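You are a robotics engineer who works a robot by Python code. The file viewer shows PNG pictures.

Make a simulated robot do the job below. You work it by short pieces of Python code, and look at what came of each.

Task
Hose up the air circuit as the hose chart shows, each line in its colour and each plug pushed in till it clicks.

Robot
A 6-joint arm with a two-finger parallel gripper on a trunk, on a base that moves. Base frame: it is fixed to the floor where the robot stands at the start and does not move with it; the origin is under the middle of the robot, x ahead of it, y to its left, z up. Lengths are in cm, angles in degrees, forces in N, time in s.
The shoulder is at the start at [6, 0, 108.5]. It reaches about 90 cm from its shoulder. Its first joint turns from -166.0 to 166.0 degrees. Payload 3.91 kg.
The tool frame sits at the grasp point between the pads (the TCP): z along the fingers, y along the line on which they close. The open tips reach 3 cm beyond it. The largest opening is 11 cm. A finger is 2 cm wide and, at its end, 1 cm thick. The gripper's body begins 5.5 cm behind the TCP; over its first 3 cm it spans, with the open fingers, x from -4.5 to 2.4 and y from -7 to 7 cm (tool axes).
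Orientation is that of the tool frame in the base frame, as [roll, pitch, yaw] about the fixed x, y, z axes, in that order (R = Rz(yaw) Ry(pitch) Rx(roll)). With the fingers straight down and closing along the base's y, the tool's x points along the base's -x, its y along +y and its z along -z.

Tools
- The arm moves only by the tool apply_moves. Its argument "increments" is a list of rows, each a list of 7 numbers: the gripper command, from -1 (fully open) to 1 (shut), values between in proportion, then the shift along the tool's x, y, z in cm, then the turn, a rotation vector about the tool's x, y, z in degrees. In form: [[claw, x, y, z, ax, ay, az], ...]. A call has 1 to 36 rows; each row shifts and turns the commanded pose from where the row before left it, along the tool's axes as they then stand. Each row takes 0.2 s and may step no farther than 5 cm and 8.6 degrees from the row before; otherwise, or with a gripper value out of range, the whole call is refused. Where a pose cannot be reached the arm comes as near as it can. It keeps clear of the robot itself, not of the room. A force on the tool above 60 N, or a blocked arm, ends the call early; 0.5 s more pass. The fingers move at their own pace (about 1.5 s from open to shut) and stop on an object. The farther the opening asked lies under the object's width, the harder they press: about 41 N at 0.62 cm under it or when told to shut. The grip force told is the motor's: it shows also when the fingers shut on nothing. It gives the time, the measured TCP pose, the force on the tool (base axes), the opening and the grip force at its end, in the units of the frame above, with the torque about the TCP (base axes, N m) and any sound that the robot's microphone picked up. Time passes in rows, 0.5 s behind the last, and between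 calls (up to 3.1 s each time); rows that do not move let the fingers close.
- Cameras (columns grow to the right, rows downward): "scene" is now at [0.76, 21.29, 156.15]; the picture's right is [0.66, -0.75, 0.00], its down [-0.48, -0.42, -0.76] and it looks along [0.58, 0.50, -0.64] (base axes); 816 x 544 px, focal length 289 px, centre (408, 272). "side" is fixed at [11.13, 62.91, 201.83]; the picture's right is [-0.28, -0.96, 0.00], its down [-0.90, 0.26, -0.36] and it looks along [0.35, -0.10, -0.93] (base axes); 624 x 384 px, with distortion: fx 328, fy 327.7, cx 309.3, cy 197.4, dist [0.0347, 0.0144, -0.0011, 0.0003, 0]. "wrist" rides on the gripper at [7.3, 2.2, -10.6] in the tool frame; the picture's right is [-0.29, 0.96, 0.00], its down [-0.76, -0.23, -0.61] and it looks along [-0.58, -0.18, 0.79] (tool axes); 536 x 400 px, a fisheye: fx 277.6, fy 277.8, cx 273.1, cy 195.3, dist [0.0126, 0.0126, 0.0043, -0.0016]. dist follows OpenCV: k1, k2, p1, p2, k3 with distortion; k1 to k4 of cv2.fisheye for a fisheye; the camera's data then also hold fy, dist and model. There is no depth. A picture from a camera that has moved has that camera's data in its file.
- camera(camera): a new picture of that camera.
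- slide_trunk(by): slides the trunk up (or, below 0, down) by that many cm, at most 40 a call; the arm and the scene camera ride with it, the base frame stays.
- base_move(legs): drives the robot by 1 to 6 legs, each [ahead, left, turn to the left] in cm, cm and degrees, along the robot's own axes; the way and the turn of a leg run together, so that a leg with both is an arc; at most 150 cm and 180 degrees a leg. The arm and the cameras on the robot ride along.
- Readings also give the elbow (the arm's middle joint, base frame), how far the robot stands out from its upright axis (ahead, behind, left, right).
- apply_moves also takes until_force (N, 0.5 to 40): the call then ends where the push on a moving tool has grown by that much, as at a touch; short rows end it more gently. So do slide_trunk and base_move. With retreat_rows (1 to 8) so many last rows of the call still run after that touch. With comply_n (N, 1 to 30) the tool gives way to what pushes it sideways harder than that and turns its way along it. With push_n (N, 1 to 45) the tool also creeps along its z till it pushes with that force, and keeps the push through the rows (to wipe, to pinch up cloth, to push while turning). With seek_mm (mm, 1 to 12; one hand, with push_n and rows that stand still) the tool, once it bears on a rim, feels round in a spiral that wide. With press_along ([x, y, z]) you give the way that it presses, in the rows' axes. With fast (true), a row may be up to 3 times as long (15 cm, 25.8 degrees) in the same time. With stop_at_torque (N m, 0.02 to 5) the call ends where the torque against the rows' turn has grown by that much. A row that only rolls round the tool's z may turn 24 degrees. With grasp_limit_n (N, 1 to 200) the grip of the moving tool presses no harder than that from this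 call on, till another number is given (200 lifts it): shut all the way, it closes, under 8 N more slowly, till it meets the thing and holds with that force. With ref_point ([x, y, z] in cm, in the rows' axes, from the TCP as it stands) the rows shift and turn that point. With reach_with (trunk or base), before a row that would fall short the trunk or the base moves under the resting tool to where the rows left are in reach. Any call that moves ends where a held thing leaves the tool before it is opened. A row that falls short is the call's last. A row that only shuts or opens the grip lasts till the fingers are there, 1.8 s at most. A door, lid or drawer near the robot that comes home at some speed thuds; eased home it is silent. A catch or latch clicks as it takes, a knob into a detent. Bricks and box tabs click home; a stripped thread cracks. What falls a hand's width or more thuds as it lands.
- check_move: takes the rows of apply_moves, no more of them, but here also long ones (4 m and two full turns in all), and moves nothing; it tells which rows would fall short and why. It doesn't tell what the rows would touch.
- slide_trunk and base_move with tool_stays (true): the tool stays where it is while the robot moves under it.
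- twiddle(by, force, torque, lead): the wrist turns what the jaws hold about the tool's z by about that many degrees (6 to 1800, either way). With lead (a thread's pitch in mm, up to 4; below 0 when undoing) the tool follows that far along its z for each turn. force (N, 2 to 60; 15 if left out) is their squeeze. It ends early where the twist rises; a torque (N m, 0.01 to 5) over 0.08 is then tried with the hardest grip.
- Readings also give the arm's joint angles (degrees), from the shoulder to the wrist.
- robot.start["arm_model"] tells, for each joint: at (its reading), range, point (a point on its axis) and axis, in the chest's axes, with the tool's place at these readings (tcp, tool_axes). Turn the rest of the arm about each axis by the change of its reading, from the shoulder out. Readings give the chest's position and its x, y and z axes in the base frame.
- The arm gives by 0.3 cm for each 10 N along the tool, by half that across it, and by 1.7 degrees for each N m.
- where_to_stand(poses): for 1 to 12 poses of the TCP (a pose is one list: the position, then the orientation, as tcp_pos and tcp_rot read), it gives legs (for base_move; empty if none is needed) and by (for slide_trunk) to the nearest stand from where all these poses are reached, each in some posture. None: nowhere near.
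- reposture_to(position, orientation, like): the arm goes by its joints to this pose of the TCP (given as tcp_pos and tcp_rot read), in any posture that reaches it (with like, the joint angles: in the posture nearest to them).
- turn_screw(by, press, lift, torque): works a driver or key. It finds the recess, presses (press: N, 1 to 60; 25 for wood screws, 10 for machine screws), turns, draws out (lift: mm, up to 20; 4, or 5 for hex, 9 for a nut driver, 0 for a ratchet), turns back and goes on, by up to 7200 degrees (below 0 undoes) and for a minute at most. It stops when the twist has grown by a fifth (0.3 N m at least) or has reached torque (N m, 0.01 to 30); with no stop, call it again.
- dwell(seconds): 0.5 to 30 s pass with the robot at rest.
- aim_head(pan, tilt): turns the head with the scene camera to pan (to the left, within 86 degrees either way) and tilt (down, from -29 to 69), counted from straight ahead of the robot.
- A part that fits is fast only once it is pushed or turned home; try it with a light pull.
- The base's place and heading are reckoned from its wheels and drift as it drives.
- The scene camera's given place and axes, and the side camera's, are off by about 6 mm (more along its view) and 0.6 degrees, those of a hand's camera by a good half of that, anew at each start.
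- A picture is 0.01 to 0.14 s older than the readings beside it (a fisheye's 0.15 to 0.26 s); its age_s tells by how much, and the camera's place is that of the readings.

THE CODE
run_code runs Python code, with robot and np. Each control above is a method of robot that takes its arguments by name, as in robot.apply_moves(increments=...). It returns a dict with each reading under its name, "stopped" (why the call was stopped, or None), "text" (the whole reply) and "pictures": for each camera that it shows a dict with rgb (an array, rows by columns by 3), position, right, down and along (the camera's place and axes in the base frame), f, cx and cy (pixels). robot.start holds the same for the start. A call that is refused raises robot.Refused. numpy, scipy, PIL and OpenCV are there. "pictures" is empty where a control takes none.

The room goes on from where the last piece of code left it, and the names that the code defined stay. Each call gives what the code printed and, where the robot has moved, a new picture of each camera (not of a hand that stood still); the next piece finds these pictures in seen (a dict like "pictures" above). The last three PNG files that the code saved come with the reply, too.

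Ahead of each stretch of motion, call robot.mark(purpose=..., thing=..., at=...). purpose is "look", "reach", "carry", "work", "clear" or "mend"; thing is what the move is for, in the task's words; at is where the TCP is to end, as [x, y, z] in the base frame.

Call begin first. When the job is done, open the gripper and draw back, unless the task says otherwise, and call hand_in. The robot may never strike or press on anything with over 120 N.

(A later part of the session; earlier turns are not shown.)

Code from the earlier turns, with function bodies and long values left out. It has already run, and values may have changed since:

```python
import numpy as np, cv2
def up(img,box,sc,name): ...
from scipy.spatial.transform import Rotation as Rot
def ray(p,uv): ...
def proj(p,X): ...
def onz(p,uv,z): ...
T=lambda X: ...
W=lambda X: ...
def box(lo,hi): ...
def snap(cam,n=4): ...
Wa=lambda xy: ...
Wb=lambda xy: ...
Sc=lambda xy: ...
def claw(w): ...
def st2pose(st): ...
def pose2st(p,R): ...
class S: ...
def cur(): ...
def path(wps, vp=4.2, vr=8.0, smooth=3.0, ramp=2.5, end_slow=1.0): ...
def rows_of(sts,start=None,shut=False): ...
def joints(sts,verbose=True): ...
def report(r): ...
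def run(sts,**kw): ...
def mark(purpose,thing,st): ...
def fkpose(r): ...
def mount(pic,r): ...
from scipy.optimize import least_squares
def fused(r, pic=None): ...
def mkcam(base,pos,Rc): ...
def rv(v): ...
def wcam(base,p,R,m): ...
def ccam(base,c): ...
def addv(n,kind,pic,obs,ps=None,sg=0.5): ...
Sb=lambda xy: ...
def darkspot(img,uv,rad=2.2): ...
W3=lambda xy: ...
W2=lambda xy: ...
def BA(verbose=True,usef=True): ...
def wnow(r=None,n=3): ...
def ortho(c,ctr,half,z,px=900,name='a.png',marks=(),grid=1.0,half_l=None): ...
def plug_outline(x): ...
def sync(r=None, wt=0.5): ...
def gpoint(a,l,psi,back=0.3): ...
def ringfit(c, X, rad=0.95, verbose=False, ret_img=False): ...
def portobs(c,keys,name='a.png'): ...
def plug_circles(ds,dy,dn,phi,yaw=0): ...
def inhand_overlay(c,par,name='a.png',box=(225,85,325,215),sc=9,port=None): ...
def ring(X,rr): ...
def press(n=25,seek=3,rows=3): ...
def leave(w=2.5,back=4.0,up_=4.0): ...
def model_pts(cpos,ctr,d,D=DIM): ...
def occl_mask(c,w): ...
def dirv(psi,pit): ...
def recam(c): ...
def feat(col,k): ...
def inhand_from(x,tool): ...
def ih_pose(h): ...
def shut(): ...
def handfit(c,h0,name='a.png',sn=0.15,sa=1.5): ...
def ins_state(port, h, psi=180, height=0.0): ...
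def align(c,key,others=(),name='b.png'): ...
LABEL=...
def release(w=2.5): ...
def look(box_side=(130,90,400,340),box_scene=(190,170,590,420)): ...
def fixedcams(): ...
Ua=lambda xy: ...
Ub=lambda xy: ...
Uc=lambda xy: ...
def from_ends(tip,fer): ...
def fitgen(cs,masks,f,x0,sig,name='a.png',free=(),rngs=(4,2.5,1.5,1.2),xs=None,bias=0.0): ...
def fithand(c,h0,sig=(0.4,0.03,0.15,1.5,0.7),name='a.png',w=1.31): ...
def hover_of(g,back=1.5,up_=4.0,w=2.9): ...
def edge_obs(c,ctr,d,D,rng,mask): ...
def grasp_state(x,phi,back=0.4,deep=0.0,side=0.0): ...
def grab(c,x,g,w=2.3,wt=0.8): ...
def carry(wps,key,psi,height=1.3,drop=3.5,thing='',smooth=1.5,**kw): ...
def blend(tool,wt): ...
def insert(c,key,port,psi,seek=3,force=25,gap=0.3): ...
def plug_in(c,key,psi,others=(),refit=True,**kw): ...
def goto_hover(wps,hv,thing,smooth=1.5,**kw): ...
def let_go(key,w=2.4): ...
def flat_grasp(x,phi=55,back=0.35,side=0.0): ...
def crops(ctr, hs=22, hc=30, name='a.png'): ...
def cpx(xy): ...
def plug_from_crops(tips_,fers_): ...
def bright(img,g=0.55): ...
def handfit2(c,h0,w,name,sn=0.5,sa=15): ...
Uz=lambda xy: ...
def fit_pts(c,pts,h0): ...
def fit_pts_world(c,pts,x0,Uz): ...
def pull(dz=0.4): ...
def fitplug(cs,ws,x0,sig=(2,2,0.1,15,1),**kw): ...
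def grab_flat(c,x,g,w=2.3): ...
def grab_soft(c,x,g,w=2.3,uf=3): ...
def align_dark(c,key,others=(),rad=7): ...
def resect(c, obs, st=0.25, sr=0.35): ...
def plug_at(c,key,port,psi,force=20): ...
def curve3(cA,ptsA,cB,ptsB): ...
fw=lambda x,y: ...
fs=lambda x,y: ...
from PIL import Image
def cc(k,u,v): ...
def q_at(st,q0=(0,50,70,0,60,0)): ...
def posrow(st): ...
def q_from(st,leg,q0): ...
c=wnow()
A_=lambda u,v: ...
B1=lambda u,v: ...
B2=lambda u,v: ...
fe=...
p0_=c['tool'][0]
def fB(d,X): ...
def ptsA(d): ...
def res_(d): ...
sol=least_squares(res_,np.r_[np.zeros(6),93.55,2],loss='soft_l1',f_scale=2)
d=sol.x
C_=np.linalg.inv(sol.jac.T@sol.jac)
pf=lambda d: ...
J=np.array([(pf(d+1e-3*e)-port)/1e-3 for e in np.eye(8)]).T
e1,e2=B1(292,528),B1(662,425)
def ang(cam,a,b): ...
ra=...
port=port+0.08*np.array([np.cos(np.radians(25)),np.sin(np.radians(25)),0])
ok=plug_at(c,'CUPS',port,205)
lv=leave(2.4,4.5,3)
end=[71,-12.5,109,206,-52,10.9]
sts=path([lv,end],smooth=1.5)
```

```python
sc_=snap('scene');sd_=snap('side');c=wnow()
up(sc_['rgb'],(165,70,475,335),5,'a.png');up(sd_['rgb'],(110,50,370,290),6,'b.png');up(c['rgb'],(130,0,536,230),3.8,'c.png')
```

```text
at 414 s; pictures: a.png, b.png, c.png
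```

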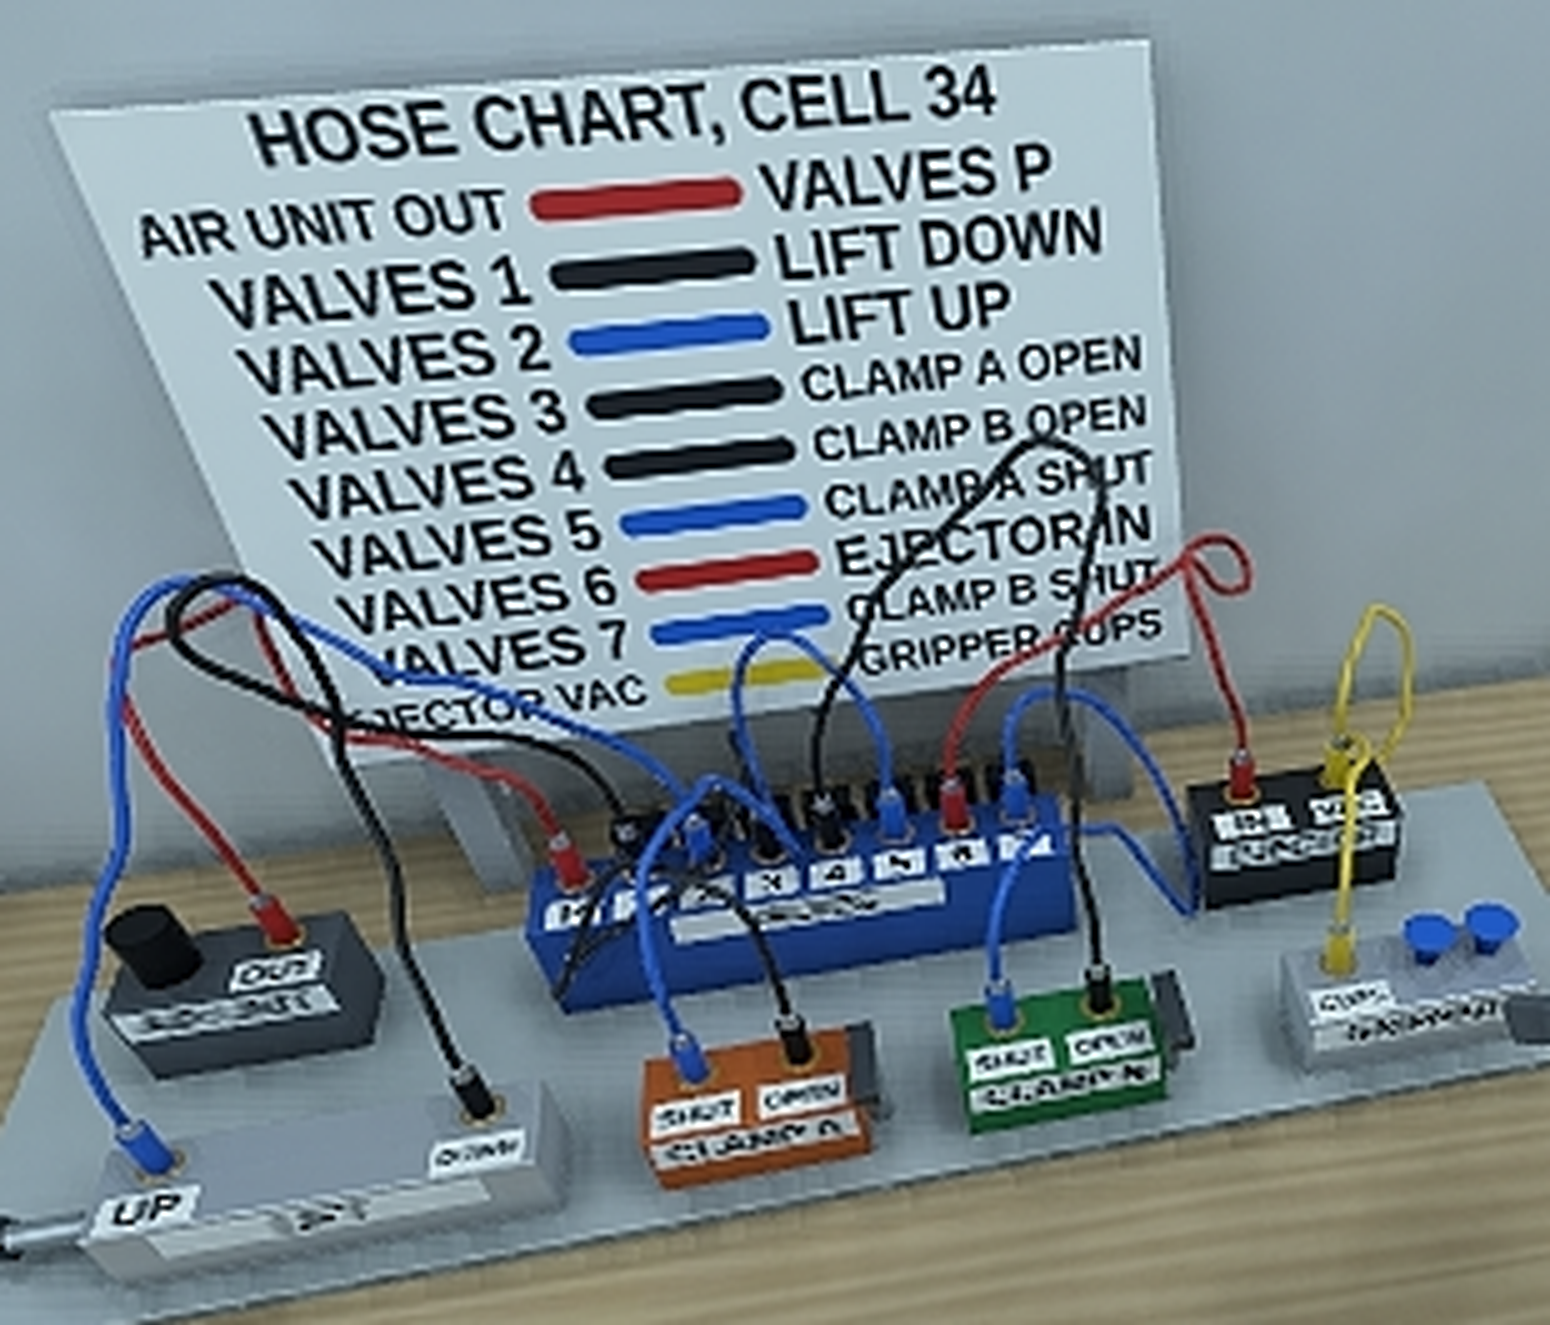

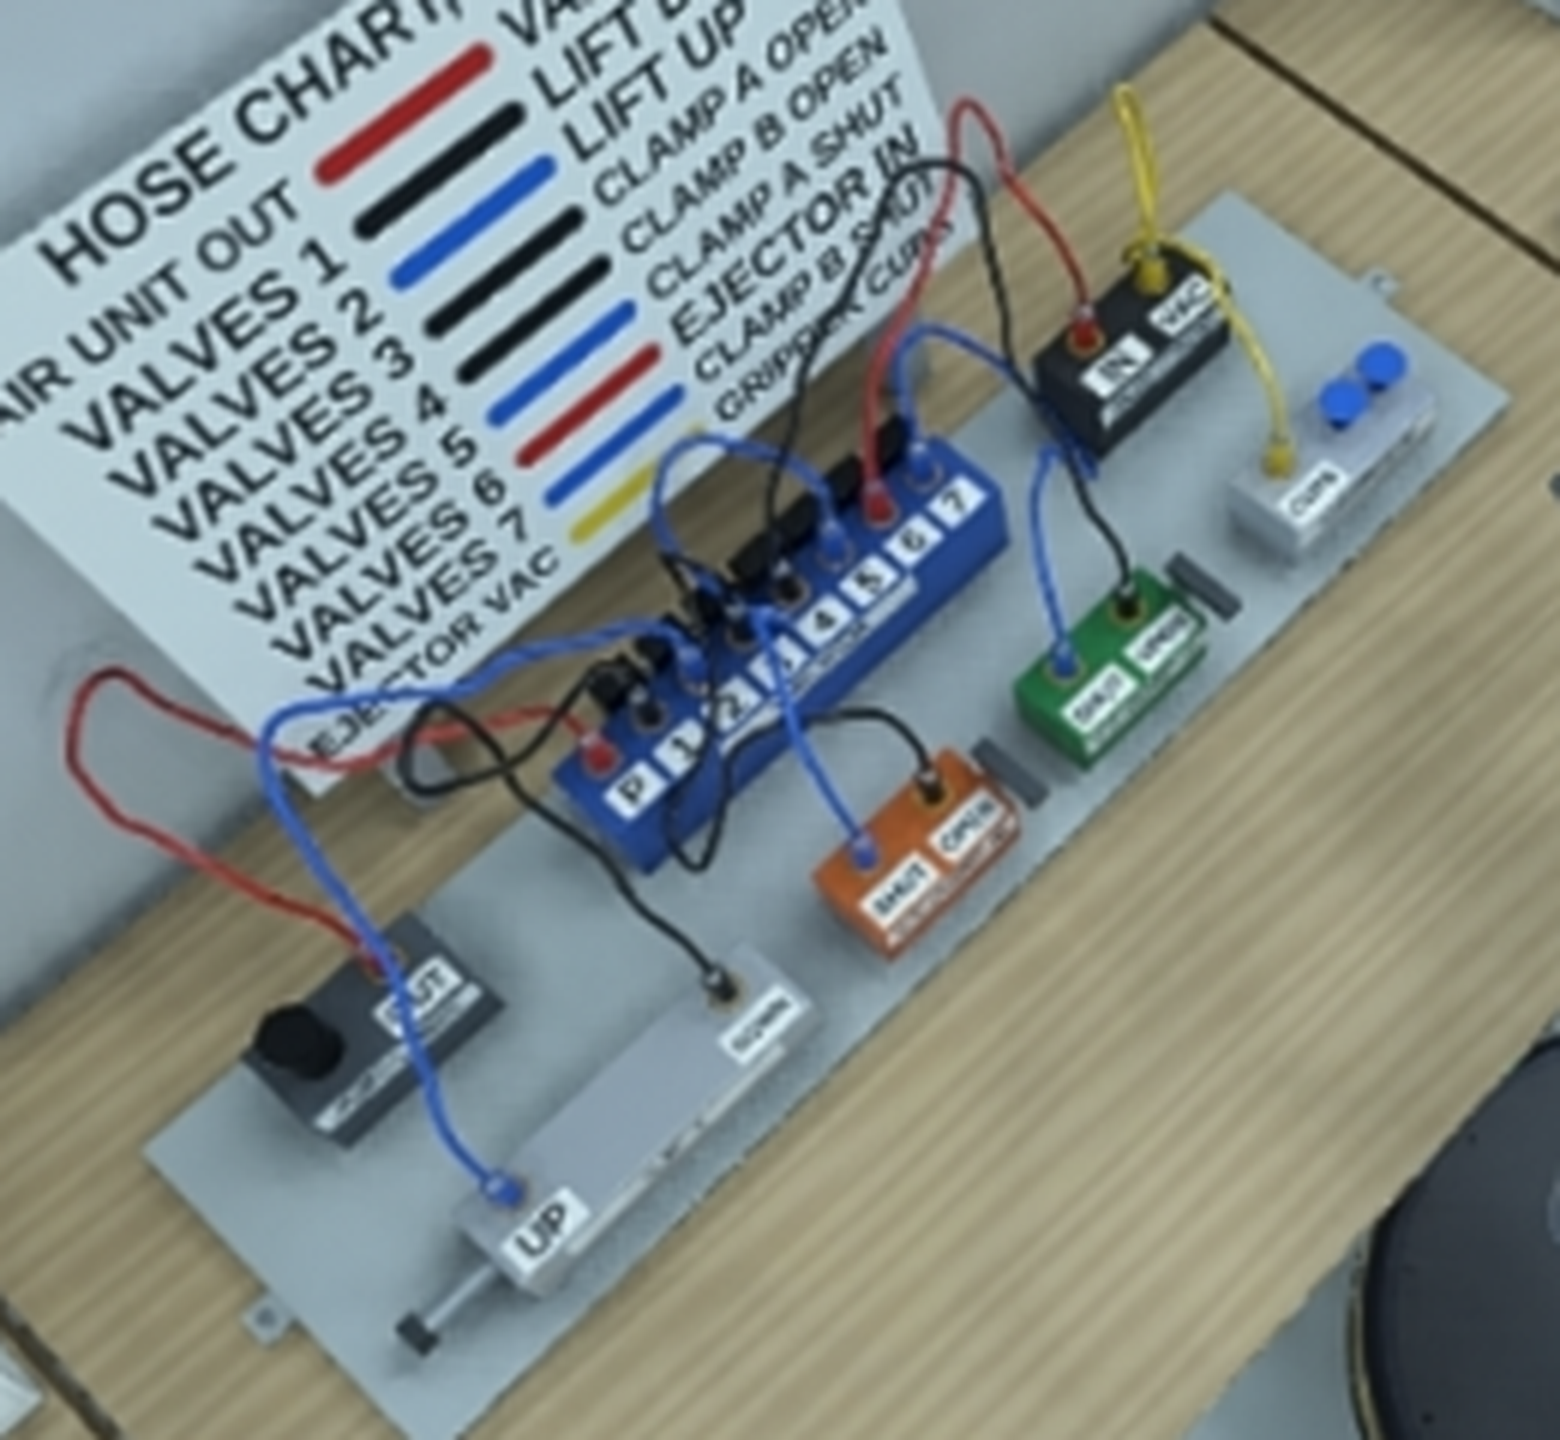

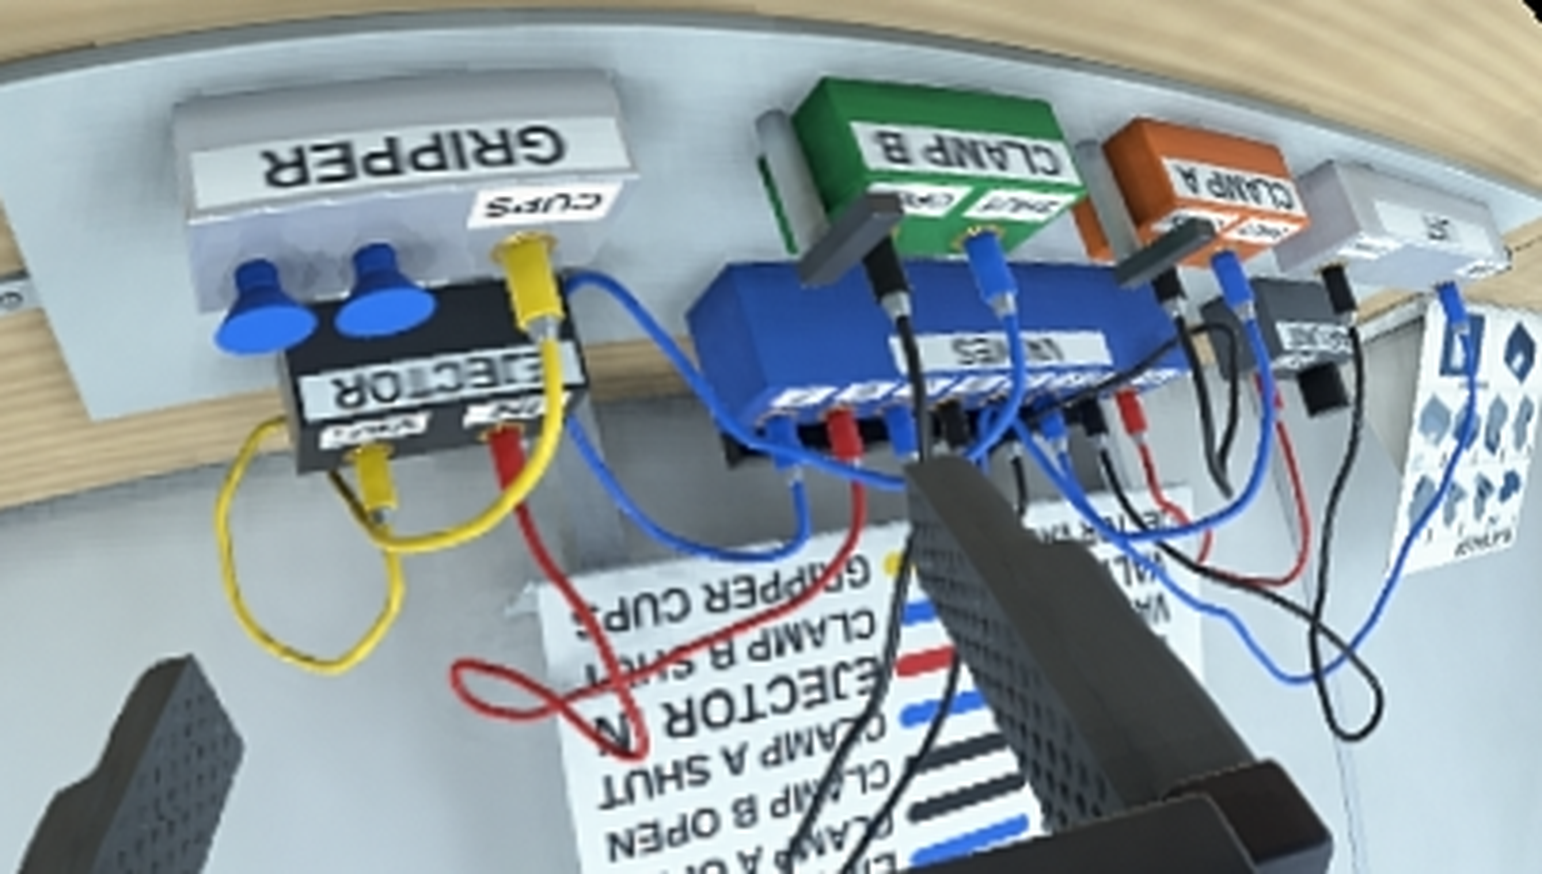

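```python
ims=[]
for m in [(269,74),(229,122),(391,70),(454,72)]:
    ims.append(np.array(Image.fromarray(c['rgb']).crop((m[0]-20,m[1]-22,m[0]+20,m[1]+22)).resize((400,440),Image.LANCZOS)))
Image.fromarray(np.hstack(ims)).save('a.png')
S.col='yellow'
print([ (r_.get('clock'),r_.get('heard')) for r_ in S.log if r_.get('heard')])
```

```text
[(26.6, 'snap'), (48.4, 'snap'), (65.3, 'snap'), (79.6, 'snap'), (97.9, 'snap'), (116.1, 'snap'), (128.3, 'pop'), (131.9, 'snap'), (178.0, 'snap'), (194.8, 'snap'), (213.2, 'snap'), (229.8, 'snap'), (262.3, 'snap'), (276.8, 'snap'), (304.3, 'snap'), (323.9, 'snap'), (340.2, 'snap'), (356.1, 'snap'), (383.6, 'snap'), (408.6, 'snap')]
at 414 s; pictures: a.png
```

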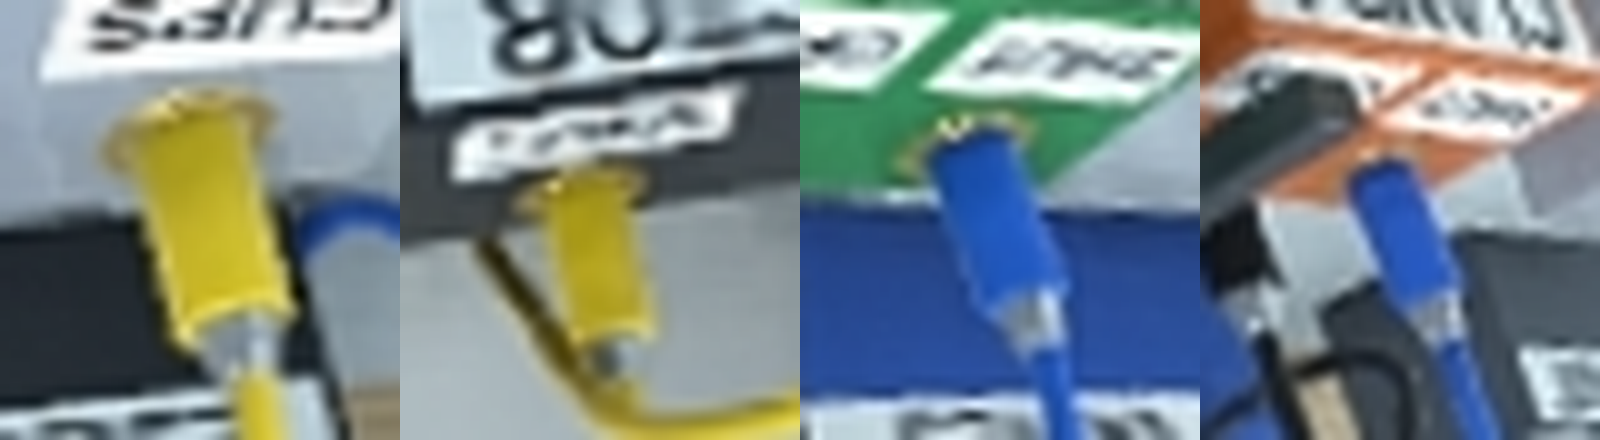

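Request:
hand_in()

```text
Handed in.
```

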